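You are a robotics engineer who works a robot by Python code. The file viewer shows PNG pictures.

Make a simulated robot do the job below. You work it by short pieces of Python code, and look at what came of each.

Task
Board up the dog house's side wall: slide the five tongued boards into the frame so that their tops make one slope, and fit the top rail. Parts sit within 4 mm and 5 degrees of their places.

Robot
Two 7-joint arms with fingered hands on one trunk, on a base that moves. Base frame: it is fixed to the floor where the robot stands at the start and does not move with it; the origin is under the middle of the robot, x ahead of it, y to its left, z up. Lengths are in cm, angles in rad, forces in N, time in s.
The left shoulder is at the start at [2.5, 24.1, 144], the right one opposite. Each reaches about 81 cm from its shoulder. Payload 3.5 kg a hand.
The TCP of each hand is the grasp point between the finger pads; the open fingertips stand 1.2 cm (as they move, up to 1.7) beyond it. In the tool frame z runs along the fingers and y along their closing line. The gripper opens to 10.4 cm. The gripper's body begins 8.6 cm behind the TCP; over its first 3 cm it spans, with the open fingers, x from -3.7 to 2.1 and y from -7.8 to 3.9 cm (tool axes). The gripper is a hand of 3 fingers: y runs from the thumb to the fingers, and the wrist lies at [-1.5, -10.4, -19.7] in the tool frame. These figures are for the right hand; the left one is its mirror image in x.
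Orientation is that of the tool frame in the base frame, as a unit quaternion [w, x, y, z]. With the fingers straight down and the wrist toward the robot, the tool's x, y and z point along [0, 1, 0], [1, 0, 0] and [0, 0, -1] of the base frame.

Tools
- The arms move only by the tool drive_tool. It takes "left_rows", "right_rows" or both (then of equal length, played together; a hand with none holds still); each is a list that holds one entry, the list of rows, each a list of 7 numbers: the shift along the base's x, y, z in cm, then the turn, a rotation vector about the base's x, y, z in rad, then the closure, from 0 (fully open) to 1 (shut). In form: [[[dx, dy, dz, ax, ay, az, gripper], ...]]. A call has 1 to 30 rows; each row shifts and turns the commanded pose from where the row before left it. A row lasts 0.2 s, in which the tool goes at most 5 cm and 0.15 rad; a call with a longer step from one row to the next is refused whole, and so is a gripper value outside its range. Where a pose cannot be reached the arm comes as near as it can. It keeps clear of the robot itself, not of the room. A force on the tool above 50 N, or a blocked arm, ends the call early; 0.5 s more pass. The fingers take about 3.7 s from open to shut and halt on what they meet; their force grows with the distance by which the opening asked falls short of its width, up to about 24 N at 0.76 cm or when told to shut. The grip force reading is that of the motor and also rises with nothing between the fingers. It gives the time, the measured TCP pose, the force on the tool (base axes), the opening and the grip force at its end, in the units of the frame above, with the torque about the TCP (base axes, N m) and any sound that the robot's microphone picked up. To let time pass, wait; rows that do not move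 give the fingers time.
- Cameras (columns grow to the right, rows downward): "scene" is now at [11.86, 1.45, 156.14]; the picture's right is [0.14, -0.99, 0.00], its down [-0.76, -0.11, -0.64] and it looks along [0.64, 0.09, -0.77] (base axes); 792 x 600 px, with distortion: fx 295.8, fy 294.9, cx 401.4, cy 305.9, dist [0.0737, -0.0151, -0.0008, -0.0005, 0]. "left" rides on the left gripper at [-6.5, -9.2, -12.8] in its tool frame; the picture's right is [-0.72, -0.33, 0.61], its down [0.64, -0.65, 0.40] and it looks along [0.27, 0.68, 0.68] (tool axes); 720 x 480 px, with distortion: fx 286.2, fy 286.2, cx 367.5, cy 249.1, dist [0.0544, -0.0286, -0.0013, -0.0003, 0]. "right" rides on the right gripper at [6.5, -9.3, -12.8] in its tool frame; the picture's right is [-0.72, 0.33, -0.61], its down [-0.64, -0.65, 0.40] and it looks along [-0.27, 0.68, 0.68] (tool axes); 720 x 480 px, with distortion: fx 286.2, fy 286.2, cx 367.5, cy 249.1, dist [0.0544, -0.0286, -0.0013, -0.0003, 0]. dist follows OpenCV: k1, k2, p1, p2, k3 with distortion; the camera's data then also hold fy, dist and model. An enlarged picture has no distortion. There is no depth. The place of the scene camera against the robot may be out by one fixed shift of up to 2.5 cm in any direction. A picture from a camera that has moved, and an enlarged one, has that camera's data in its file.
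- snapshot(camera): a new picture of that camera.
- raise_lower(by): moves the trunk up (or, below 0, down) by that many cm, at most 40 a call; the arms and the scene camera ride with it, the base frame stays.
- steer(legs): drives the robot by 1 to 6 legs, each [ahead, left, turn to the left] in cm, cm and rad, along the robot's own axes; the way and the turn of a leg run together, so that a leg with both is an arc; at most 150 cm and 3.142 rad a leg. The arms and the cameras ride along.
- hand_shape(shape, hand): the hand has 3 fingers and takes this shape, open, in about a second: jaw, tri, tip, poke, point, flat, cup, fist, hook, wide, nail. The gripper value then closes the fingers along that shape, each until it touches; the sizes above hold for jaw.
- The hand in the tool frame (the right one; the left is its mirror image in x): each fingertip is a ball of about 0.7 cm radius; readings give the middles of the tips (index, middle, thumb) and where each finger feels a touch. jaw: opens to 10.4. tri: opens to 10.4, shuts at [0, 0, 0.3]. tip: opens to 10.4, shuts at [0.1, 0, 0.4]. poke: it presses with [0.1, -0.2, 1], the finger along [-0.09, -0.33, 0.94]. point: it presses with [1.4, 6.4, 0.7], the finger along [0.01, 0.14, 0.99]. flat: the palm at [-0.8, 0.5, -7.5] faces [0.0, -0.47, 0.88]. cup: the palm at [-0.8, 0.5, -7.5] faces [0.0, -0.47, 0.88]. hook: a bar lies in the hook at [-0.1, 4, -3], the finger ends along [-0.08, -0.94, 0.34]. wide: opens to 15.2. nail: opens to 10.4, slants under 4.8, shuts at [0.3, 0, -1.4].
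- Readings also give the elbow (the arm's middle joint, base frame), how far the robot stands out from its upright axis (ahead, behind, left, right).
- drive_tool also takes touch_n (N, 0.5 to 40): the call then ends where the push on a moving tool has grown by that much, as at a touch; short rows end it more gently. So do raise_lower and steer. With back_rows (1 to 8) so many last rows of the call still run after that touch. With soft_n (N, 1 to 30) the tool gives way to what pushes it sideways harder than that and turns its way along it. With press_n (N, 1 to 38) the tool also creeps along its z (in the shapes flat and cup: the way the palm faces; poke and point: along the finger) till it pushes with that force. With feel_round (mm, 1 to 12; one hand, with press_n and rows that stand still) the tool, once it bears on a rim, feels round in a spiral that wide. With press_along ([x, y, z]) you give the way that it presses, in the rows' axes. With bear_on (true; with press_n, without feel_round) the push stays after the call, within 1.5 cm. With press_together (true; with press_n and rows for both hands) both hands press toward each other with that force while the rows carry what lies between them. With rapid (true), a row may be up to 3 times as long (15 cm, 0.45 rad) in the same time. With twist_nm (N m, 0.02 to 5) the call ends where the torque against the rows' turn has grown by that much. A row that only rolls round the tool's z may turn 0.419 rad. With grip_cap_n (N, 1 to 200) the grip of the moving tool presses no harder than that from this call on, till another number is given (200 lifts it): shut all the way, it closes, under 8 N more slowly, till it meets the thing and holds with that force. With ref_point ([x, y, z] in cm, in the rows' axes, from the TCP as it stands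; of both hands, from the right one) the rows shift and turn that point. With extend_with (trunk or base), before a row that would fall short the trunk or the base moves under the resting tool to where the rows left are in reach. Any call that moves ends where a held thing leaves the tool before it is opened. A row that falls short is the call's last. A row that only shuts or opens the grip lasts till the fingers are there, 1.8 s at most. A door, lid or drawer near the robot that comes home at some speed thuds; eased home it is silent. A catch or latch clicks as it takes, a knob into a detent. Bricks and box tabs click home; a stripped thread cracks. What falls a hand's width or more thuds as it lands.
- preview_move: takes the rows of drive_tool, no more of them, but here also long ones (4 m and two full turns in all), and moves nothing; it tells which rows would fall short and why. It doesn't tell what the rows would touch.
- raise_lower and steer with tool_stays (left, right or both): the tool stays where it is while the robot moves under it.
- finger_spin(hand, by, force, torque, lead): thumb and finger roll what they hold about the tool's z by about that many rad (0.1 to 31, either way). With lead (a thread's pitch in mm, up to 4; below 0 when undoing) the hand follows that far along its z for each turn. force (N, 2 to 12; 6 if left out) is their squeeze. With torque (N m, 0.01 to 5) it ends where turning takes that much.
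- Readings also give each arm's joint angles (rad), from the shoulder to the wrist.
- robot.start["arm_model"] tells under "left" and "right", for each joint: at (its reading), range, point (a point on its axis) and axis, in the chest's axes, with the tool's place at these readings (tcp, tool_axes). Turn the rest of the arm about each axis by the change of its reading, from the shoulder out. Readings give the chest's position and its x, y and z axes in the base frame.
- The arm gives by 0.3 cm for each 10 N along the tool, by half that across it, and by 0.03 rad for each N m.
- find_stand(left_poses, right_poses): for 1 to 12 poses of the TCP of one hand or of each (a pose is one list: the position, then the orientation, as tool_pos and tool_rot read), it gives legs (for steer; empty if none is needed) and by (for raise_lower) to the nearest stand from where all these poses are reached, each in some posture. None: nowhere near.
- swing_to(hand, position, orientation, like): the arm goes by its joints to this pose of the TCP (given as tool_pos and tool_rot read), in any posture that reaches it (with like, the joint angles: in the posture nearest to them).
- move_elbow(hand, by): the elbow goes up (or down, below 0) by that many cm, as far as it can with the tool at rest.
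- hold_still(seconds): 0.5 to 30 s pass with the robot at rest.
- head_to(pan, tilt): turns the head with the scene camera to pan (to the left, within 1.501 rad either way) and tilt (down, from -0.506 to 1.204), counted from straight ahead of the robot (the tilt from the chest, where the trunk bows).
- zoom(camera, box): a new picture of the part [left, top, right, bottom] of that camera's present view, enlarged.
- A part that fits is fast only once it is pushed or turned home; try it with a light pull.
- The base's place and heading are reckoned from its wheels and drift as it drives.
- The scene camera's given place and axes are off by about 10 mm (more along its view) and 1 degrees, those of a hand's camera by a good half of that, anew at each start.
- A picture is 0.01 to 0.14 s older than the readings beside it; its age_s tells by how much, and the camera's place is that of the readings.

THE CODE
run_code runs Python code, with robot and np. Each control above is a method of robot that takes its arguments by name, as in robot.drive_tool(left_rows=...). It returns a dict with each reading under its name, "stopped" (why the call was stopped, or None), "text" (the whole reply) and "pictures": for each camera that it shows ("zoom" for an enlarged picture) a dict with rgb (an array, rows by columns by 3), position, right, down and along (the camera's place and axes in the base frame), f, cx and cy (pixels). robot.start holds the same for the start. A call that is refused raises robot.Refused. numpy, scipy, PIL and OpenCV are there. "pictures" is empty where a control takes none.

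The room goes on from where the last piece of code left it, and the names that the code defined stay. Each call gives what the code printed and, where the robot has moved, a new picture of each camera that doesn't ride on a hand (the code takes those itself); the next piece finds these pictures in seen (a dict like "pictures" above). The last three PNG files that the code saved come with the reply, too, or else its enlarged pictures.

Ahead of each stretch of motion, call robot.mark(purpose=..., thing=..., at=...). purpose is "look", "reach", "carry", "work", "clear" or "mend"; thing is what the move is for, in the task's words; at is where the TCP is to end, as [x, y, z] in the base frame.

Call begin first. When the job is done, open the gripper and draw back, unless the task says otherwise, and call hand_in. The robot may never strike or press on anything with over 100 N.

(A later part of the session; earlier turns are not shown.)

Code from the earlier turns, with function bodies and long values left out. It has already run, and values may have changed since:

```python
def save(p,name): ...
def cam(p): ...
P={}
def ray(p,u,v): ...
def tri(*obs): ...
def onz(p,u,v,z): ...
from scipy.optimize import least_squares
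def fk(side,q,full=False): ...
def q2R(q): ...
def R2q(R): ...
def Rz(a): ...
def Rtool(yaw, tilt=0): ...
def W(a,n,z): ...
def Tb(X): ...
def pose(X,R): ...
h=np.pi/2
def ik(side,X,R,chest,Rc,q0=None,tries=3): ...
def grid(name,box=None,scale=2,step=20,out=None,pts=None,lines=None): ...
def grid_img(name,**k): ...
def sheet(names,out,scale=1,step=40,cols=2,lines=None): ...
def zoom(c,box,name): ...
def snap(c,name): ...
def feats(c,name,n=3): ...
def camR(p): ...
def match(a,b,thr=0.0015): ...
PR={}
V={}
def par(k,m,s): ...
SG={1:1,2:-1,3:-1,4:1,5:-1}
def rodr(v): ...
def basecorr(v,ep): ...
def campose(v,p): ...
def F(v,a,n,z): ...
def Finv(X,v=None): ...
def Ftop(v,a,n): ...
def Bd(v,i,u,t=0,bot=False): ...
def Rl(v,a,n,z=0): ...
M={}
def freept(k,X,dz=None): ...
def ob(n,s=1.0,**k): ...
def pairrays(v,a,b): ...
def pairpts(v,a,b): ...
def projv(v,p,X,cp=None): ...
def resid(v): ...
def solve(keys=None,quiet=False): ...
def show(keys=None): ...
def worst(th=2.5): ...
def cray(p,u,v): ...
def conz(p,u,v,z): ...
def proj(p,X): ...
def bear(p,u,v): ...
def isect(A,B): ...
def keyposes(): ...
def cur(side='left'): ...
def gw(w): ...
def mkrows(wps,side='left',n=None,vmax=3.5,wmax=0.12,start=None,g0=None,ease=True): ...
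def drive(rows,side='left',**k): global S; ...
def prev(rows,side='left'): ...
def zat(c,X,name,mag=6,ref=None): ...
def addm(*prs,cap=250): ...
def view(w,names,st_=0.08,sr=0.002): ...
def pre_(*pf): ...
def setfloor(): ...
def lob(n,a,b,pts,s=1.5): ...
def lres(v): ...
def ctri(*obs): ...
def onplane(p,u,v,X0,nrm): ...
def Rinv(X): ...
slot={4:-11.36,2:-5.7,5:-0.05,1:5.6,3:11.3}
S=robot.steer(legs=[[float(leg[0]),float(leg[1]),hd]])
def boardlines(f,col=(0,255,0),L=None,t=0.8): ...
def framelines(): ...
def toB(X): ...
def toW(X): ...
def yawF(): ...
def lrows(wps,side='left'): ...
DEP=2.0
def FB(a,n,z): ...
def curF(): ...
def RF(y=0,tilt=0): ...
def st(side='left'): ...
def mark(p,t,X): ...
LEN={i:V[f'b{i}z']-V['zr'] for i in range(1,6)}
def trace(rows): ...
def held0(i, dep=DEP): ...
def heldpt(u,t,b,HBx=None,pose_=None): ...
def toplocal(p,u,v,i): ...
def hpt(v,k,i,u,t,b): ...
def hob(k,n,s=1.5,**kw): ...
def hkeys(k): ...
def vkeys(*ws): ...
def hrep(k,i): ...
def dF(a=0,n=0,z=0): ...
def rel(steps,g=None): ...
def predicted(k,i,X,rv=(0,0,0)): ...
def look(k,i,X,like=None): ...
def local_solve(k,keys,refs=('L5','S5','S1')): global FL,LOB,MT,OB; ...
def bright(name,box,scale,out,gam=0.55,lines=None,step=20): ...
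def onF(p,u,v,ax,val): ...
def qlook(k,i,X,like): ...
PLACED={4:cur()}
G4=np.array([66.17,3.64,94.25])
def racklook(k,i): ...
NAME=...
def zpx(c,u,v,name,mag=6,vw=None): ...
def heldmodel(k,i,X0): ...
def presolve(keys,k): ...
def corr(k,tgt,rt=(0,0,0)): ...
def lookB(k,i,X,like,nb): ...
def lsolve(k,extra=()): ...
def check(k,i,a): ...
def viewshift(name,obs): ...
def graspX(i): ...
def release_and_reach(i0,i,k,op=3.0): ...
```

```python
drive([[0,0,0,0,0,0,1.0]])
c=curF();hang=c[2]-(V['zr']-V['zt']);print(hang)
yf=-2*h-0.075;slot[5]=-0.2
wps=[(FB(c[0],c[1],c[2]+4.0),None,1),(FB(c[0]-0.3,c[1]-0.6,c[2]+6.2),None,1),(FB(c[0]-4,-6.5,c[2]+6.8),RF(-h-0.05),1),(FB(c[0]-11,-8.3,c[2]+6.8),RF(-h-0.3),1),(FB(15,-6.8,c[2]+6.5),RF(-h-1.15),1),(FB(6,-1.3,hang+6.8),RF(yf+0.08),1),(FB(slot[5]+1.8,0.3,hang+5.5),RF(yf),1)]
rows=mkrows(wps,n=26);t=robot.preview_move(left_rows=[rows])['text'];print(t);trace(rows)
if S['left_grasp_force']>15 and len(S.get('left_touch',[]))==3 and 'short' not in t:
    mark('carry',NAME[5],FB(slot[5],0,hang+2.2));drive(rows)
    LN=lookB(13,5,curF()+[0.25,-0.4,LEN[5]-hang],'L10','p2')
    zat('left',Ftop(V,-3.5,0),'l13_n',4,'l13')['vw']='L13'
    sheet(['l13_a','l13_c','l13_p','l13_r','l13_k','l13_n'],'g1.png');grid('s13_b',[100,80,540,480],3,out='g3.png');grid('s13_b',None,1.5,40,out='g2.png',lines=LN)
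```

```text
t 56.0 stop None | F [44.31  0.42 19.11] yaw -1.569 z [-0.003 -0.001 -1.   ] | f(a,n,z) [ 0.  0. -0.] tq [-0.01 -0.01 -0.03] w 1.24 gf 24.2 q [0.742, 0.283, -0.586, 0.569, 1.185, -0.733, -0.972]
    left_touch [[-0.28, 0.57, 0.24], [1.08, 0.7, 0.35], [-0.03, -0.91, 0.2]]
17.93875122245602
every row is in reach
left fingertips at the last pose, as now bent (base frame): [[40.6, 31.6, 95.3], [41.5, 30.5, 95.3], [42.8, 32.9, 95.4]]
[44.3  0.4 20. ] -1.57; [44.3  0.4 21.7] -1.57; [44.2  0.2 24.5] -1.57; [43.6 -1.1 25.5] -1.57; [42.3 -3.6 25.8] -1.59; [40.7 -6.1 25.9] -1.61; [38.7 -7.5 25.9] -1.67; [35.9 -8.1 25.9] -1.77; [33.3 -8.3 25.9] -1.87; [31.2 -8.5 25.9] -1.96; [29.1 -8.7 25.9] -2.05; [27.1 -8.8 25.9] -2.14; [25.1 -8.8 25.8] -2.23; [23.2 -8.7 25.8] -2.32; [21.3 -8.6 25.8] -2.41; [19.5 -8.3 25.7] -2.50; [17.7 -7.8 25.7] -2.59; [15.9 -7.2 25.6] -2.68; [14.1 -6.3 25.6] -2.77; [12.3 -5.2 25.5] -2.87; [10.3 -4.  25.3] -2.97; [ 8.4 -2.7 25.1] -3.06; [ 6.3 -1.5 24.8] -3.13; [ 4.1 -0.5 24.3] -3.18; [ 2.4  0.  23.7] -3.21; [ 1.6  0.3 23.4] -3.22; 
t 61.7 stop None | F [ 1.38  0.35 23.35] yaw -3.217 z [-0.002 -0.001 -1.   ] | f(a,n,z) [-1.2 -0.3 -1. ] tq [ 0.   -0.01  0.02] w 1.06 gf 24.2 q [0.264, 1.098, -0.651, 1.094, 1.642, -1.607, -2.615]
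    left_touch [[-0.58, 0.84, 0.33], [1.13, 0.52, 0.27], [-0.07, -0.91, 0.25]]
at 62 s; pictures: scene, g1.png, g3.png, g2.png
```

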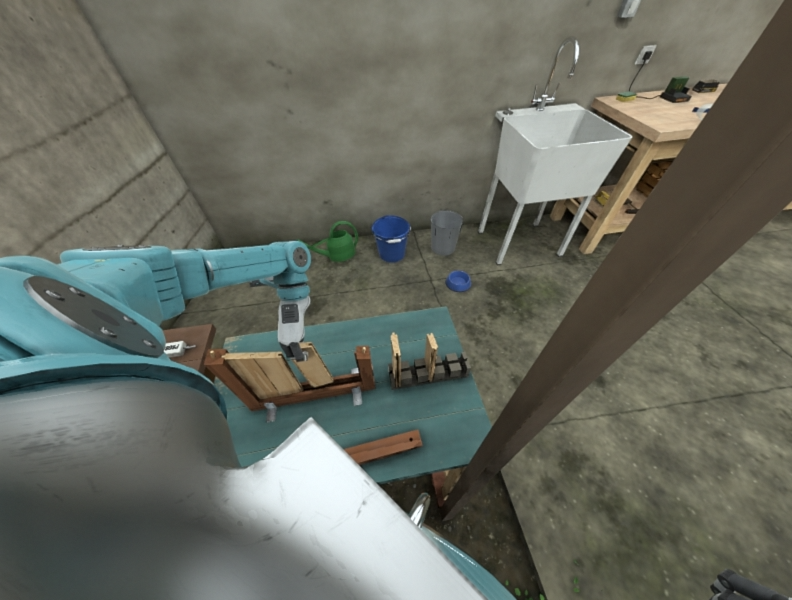

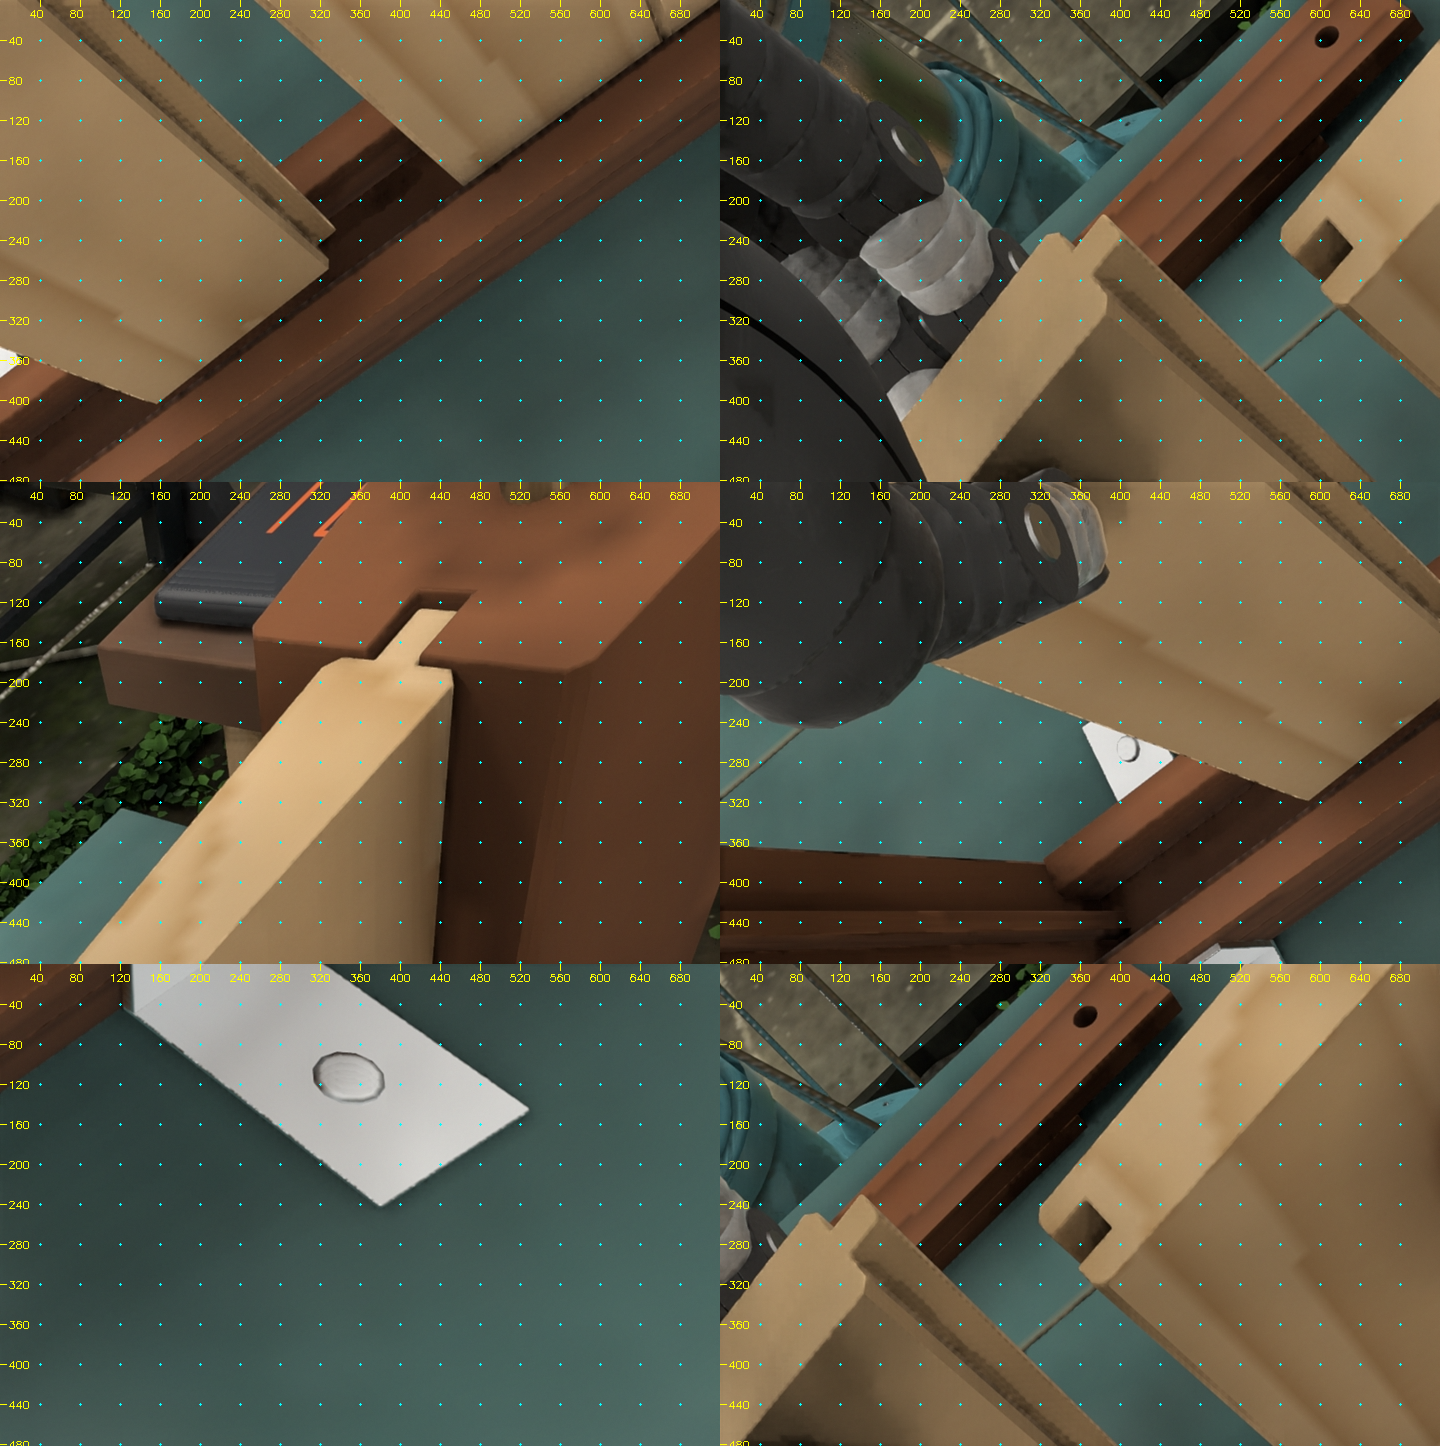

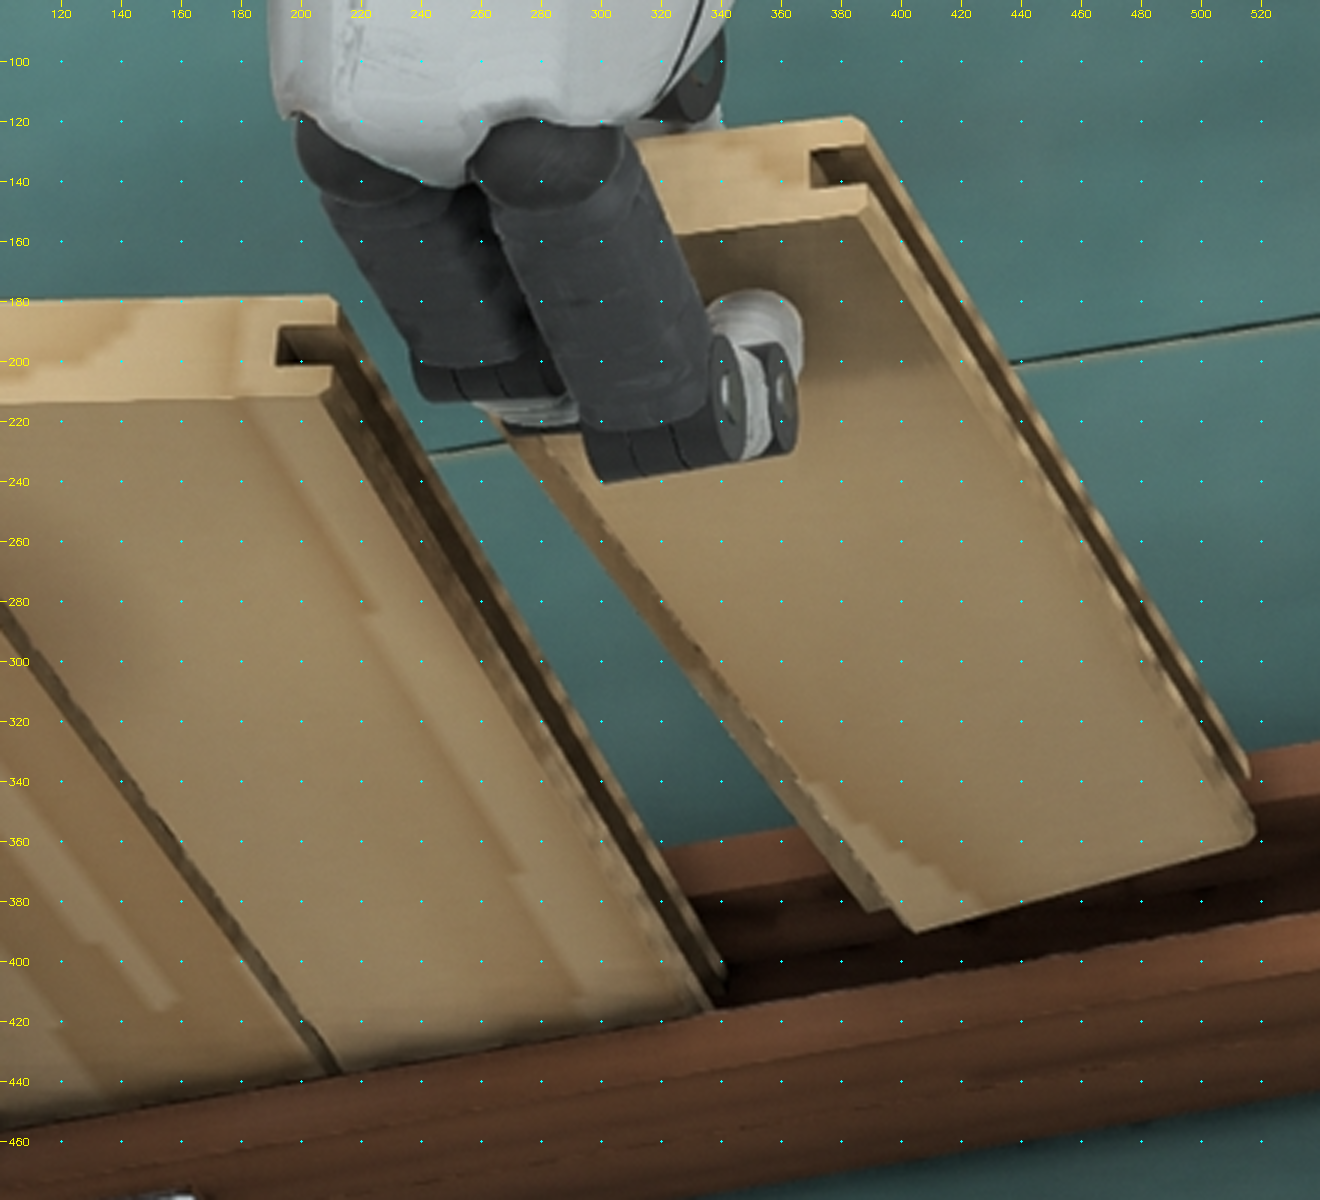

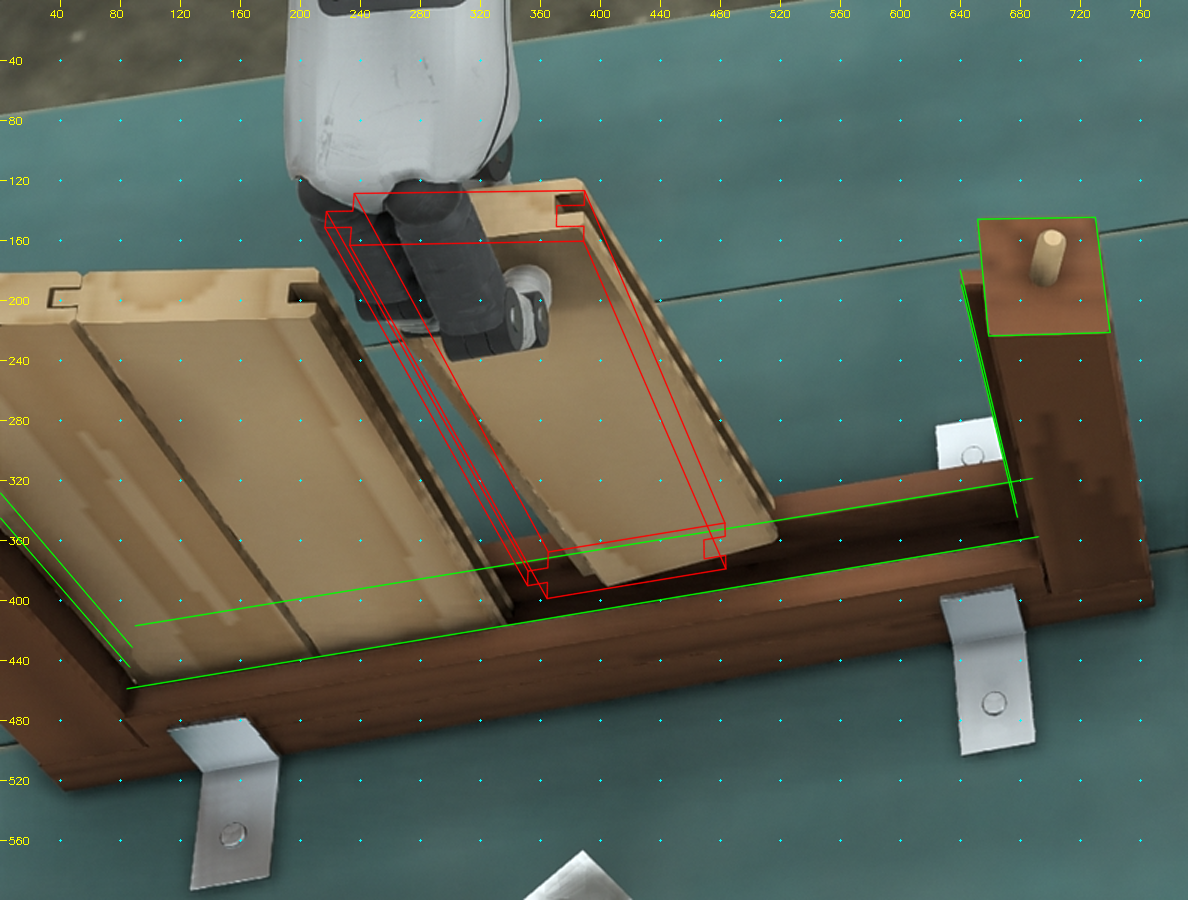

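```python
heldmodel('p2',2,[-5.8,0,23.6])
for k in ('p2','p4'): PR[f'h{k}r0']=(0,0.004);PR[f'h{k}r1']=(0,0.004);V[f'h{k}r0']=0;V[f'h{k}r1']=0
presolve(hkeys('p4'),9);hrep('p4',4)
hob(13,'l13_a',2,bLf=(328,268),bRf=(158,404),bttf=(335,231))
hob(13,'l13_c',2,tttn=(383,213),tttf=(397,235));lob('l13_c','h13tRn','h13tLn',[(182,423),(325,236)],2);lob('l13_c','h13tRf','h13tLf',[(253,477),(386,313)],2)
hob('p2','l13_c',2,tgbn=(607,217),tgbf=(633,247),tgmn=(576,260),tgmf=(601,290));ob('l13_c',2,railLh=(606.5,37))
ob('l13_p',5,Lg=(445,109),Lin=(245,155),Lif=(585,192))
ob('l13_k',2,k7=(381,243),k8=(530,146));ob('l13_r',1.5,k1=(362,246))
hob(13,'s13_b',1,tgbf=(369.5,129.5),tgbn=(369.5,142.3),tgmf=(388.5,127.5),tgmn=(388.5,140.5),bgmf=(516.5,339),bLn=(405,391),bRn=(515,361),bttn=(389,384));lob('s13_b','h13tRf','h13tLf',[(312,125.3),(384,118)],0.8);lob('s13_b','h13tRn','h13tLn',[(325,157.7),(385,151.3)],0.8)
hob('p2','s13_b',1,tgbf=(193,188),tgbn=(191.5,201.3),tgmf=(212,187.7),tgmn=(210.5,201),tttf=(36,192.5),tttn=(34.5,203.5))
ob('s13_b',1,k5=(180,584),k6=(126.5,593),Lbase=(43,527),k1=(690,494.5),k2=(641,503),k4=(624,284),Rd=(701.5,158.5))
lsolve(13,hkeys('p2'));hrep(13,5);hrep('p2',2);show(vkeys('L13'))
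zat('scene',Bd(V,2,0)-[0,0,10],'s13_k',6);grid('s13_k',None,1.3,0,out='g1.png',lines=sum([boardlines(lambda u,t,b,i=i:Bd(V,i,u,t,b)) for i in (1,3)],[]))
```

```text
hp4t0 -11.355(0.032), hp4t1 0.040(0.022), hp4t2 24.913(0.055), hp4r0 0.001(0.044), hp4r1 0.002(0.007), hp4r2 -0.006(0.011)
tongue top [-14.75   0.06  25.77]
groove top [-8.58  0.02 24.21]
tongue bottom [-14.79   0.08   2.19]
groove bottom [-8.62  0.04  2.18]
cost 9.958043439366106 106
cost 9.958043437296634 106
h13t0 1.615(0.025), h13t1 0.010(0.026), h13t2 25.388(0.036), h13r0 0.009(0.001), h13r1 -0.084(0.001), h13r2 0.063(0.005)
tongue top [-1.83 -0.21 25.95]
groove top [ 4.43  0.19 24.93]
tongue bottom [-0.09  0.03  5.26]
groove bottom [6.04 0.41 5.78]
hp2t0 -5.780(0.023), hp2t1 0.064(0.027), hp2t2 23.516(0.038), hp2r0 0.000(0.004), hp2r1 0.001(0.004), hp2r2 0.000(0.007)
tongue top [-9.17  0.06 24.37]
groove top [-3.    0.06 22.82]
tongue bottom [-9.19  0.07  2.19]
groove bottom [-3.02  0.07  2.18]
L13_t0 -0.292(0.041), L13_t1 -0.605(0.040), L13_t2 0.131(0.038), L13_r0 0.002(0.001), L13_r1 0.002(0.001), L13_r2 -0.001(0.001)
at 62 s; pictures: g1.png
```

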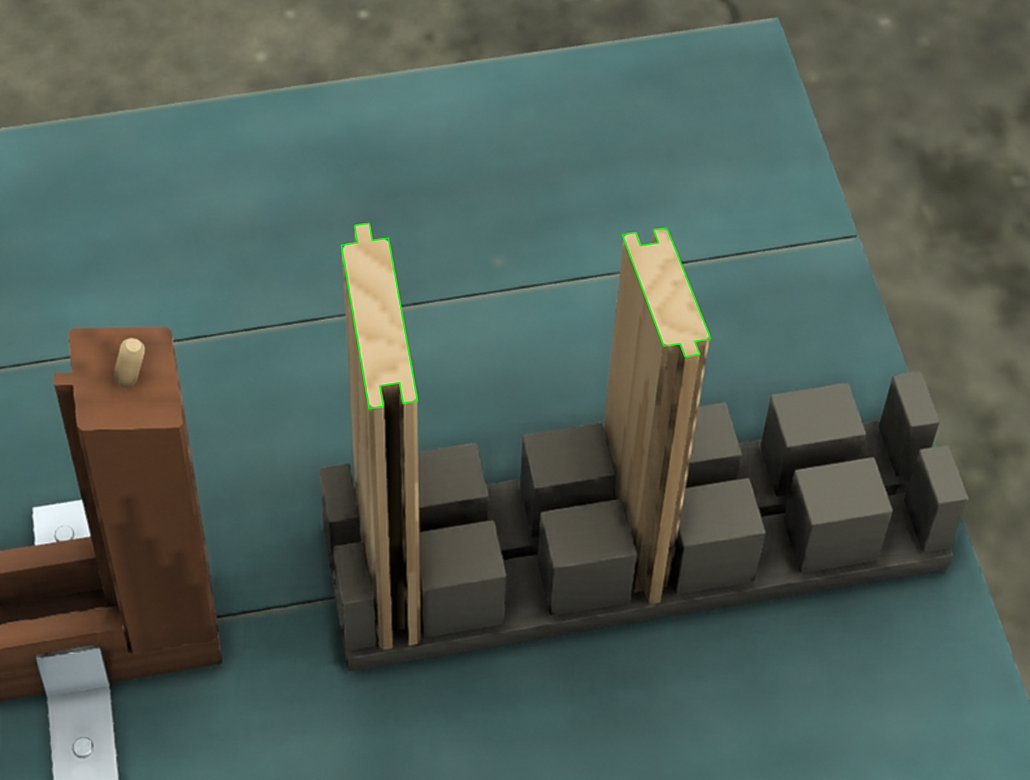

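```python
d,rv=corr(13,[1.3,0.04,LEN[5]+5.0]);print(d,rv)
rows=rel([(*d,rv,3),(-0.3,0,-2.5,None,6)]);prev(rows)
drive(rows,touch_n=4)
LN=lookB(14,5,[1.0,0.04,LEN[5]+2.5],'L13','p2')
sheet(['l14_a','l14_c','l14_k','l14_r'],'g1.png');sheet(['l14_a','l14_c','s14_b','l14'],'g2.png',lines=LN);grid('s14_b',[140,90,540,420],3,out='g3.png')
```

```text
[-0.483  0.007 -0.481] [-0.009  0.084 -0.063]
9 rows: every row is in reach
left fingertips at the last pose, as now bent (base frame): [[39.8, 32.5, 92.2], [40.9, 31.2, 92.3], [42.3, 33.5, 92.3]]
t 63.4 stop stopped in row 6 (left hand): the force on the tool changed by as much as was asked; the commanded pose now lies on the row's line, as far along as the tool got | F [ 1.    0.4  22.26] yaw -3.280 z [-0.079 -0.006 -0.997] | f(a,n,z) [ 0.3 -0.5 -0.8] tq [ 0.06 -0.02  0.02] w 1.08 gf 23.8 q [0.33, 1.042, -0.707, 1.037, 1.541, -1.656, -2.621]
    left_touch [[-0.44, 0.84, 0.37], [1.05, 0.44, 0.24], [-0.14, -0.91, 0.26]]
    stopped in row 6 (left hand) the force on the tool changed by as much as was asked; the commanded pose now lies on the row's line, as far along as the tool got
at 63 s; pictures: scene, g1.png, g2.png, g3.png
```

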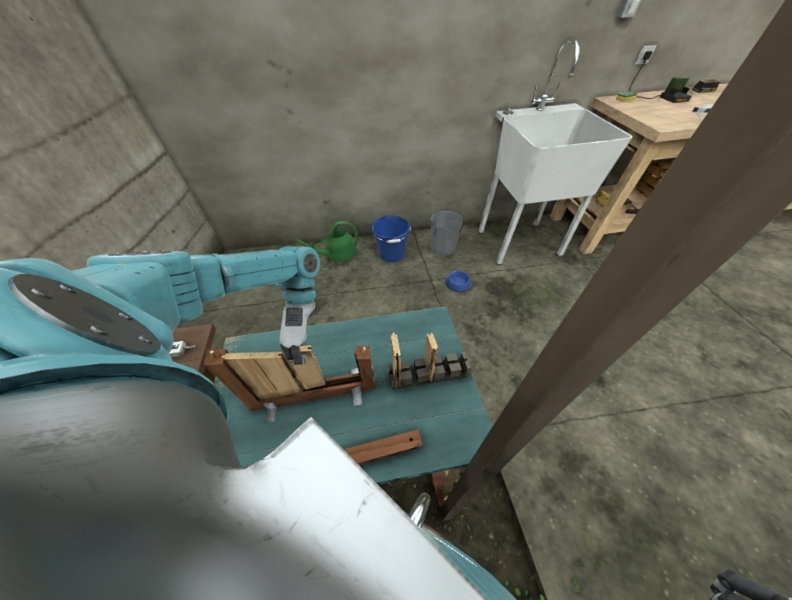

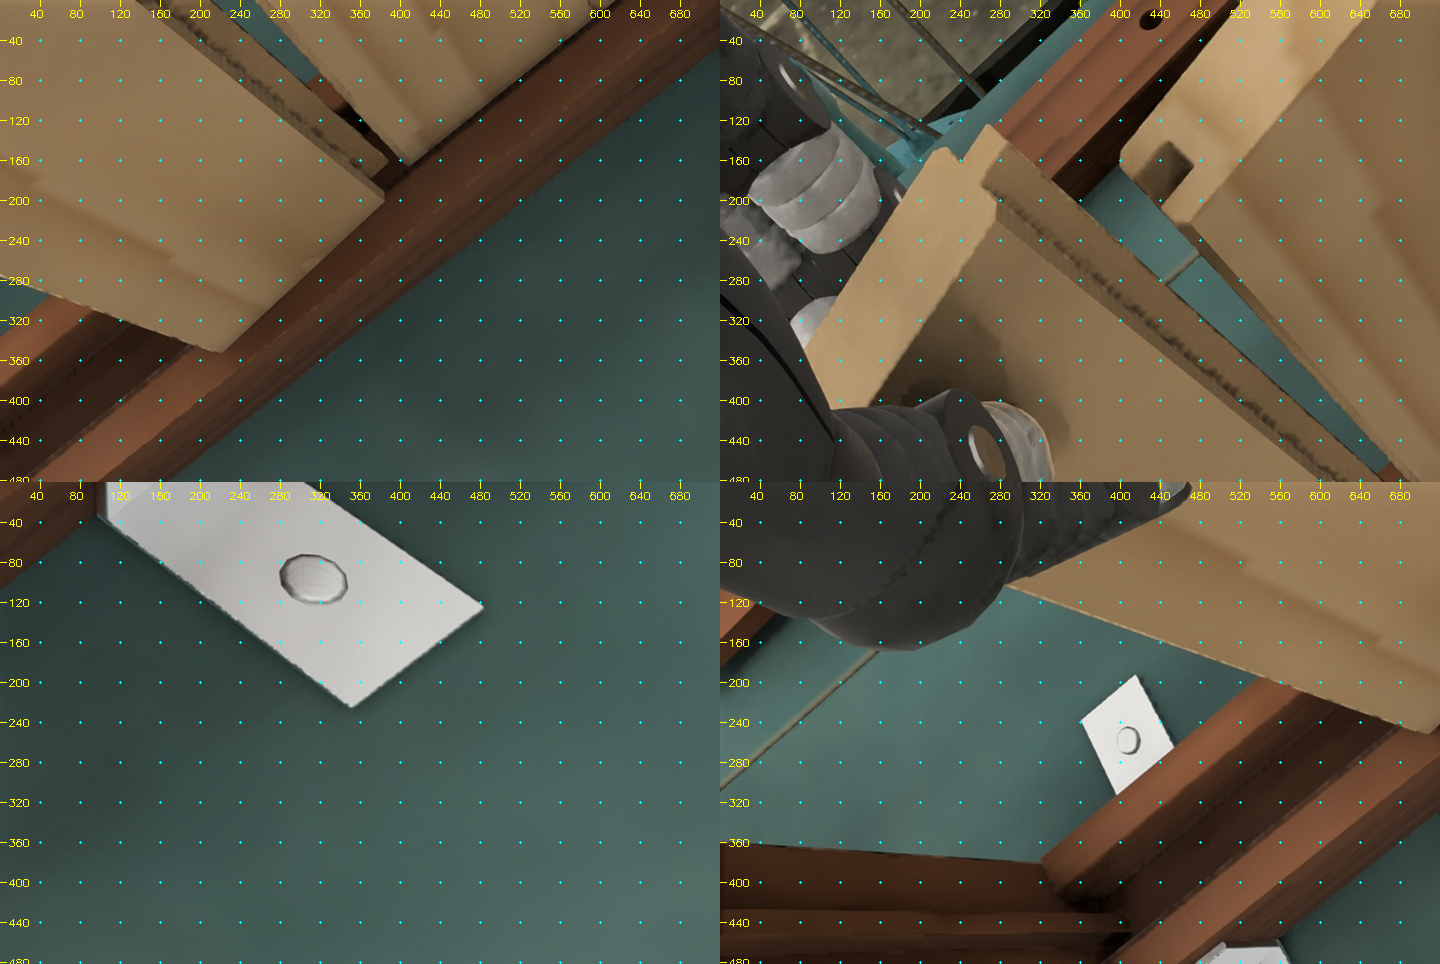

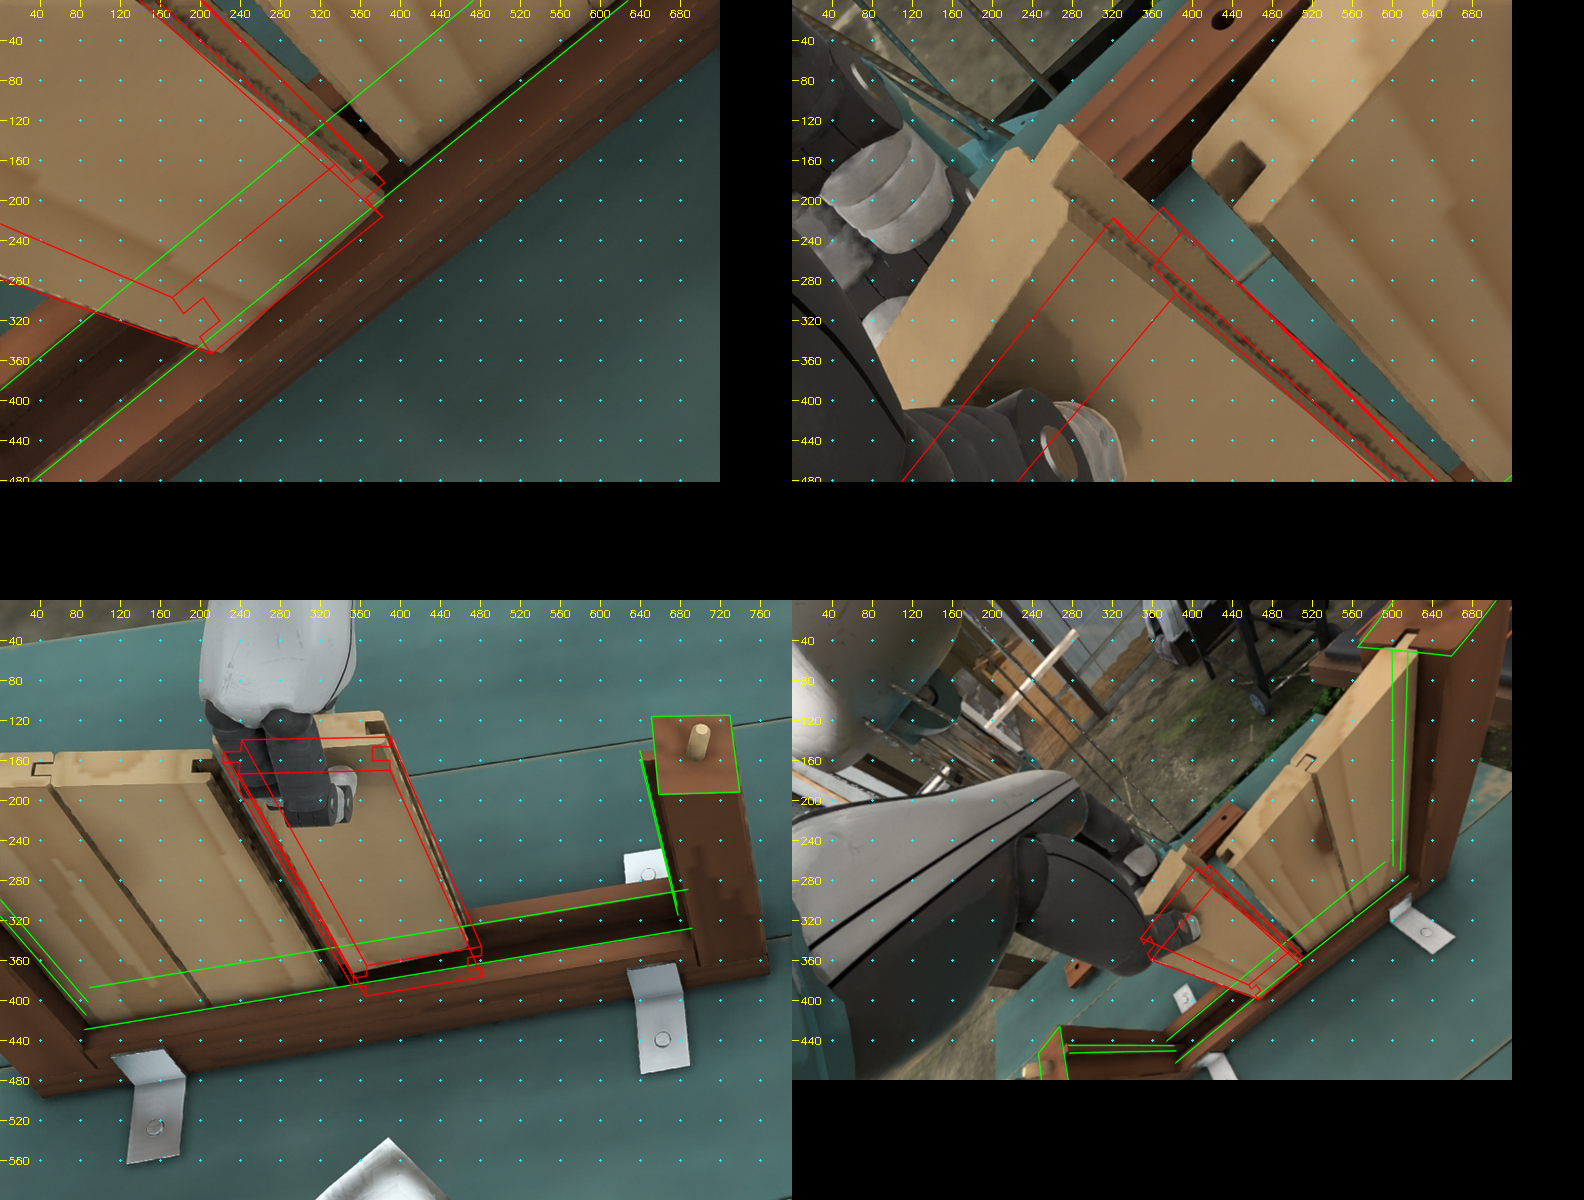

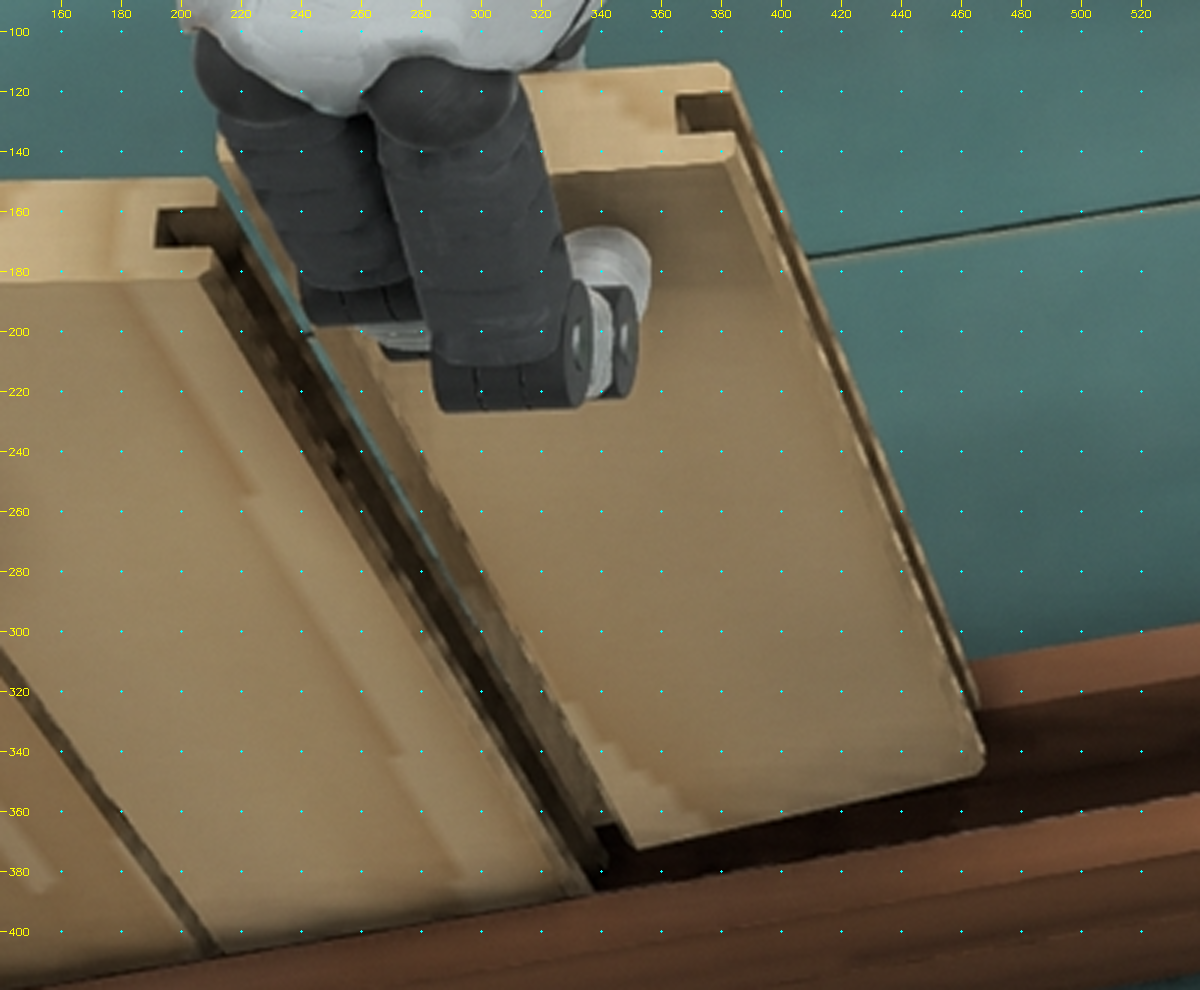

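```python
hob(14,'l14_a',2,bLf=(384,202),bRf=(221,353),bttf=(388,162))
hob(14,'l14_c',2,tttn=(267,123),tttf=(286,142));lob('l14_c','h14tRn','h14tLn',[(85,350),(215,152)],2);lob('l14_c','h14tRf','h14tLf',[(148,406),(277,222)],2)
hob('p2','l14_c',2,tgbn=(449,140),tgbf=(474,166),tgmn=(417,185),tgmf=(442,212));ob('l14_c',2,railLh=(431,20))
ob('l14_k',2,k7=(351,226),k8=(485,125));ob('l14_r',1.5,k1=(360,239),k2=(415.5,192))
hob(14,'s14_b',1,tgbf=(365,121),tgbn=(365.5,134),tgmf=(384,120.3),tgmn=(384.5,133),bgmf=(466,327),bLn=(352,372.5),bRn=(465,347.5),bttn=(337.5,365));lob('s14_b','h14tRf','h14tLf',[(313,114.3),(379,110)],0.8);lob('s14_b','h14tRn','h14tLn',[(324,147.7),(381,143.7)],0.8)
hob('p2','s14_b',1,tgbf=(192.5,159),tgbn=(191.3,172.3),tgmf=(212,158.5),tgmn=(210.3,172))
ob('s14_b',1.5,k5=(179.5,555),k6=(126.5,564),k1=(690,465.5),k2=(641,474),Rd=(701.5,129.5))
PR['h14t2']=(24.3,1)
lsolve(14);hrep(14,5);print(S['left_fingertips'])
```

```text
cost 11.03931032211478 88
cost 11.039310318769905 88
h14t0 1.200(0.017), h14t1 -0.081(0.018), h14t2 24.356(0.025), h14r0 0.033(0.001), h14r1 0.026(0.001), h14r2 0.063(0.005)
tongue top [-2.16 -0.32 25.29]
groove top [ 3.95  0.12 23.59]
tongue bottom [-2.72  0.35  4.54]
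groove bottom [3.43 0.74 4.39]
[[-0.33, 1.26, 0.32], [1.09, 1.02, 0.3], [-0.2, -1.37, 0.35]]
at 63 s; pictures: none, as the robot has not moved
```

```python
d,rv=corr(14,[1.2,0.03,LEN[5]+4.8]);print(d,rv)
drive(rel([(0,0,0.25,None,1),(d[0],d[1],d[2]-0.25,rv,3)]))
LN=lookB(15,5,[1.2,0.03,LEN[5]+4.8],'L14','p2')
sheet(['l15_a','l15_c','l15_k','l15_r'],'g1.png');sheet(['l15_a','l15_c','s15_b'],'g2.png',lines=LN);grid('s15_b',[140,90,540,450],3,out='g3.png');print(S['left_fingertips'])
```

```text
[0.053 0.046 0.355] [-0.033 -0.026 -0.063]
t 64.7 stop None | F [ 0.98  0.29 22.81] yaw -3.343 z [-0.056 -0.033 -0.998] | f(a,n,z) [-0.2  0.6 -0.6] tq [-0.01  0.03 -0.01] w 1.08 gf 24.4 q [0.354, 1.033, -0.717, 1.018, 1.532, -1.698, -2.695]
    left_touch [[-0.82, 0.44, 0.34], [1.21, 0.64, 0.32], [0.08, -0.96, 0.31]]
[[-0.76, 1.02, 0.33], [1.21, 1.31, 0.31], [0.18, -1.38, 0.2]]
at 65 s; pictures: scene, g1.png, g2.png, g3.png
```

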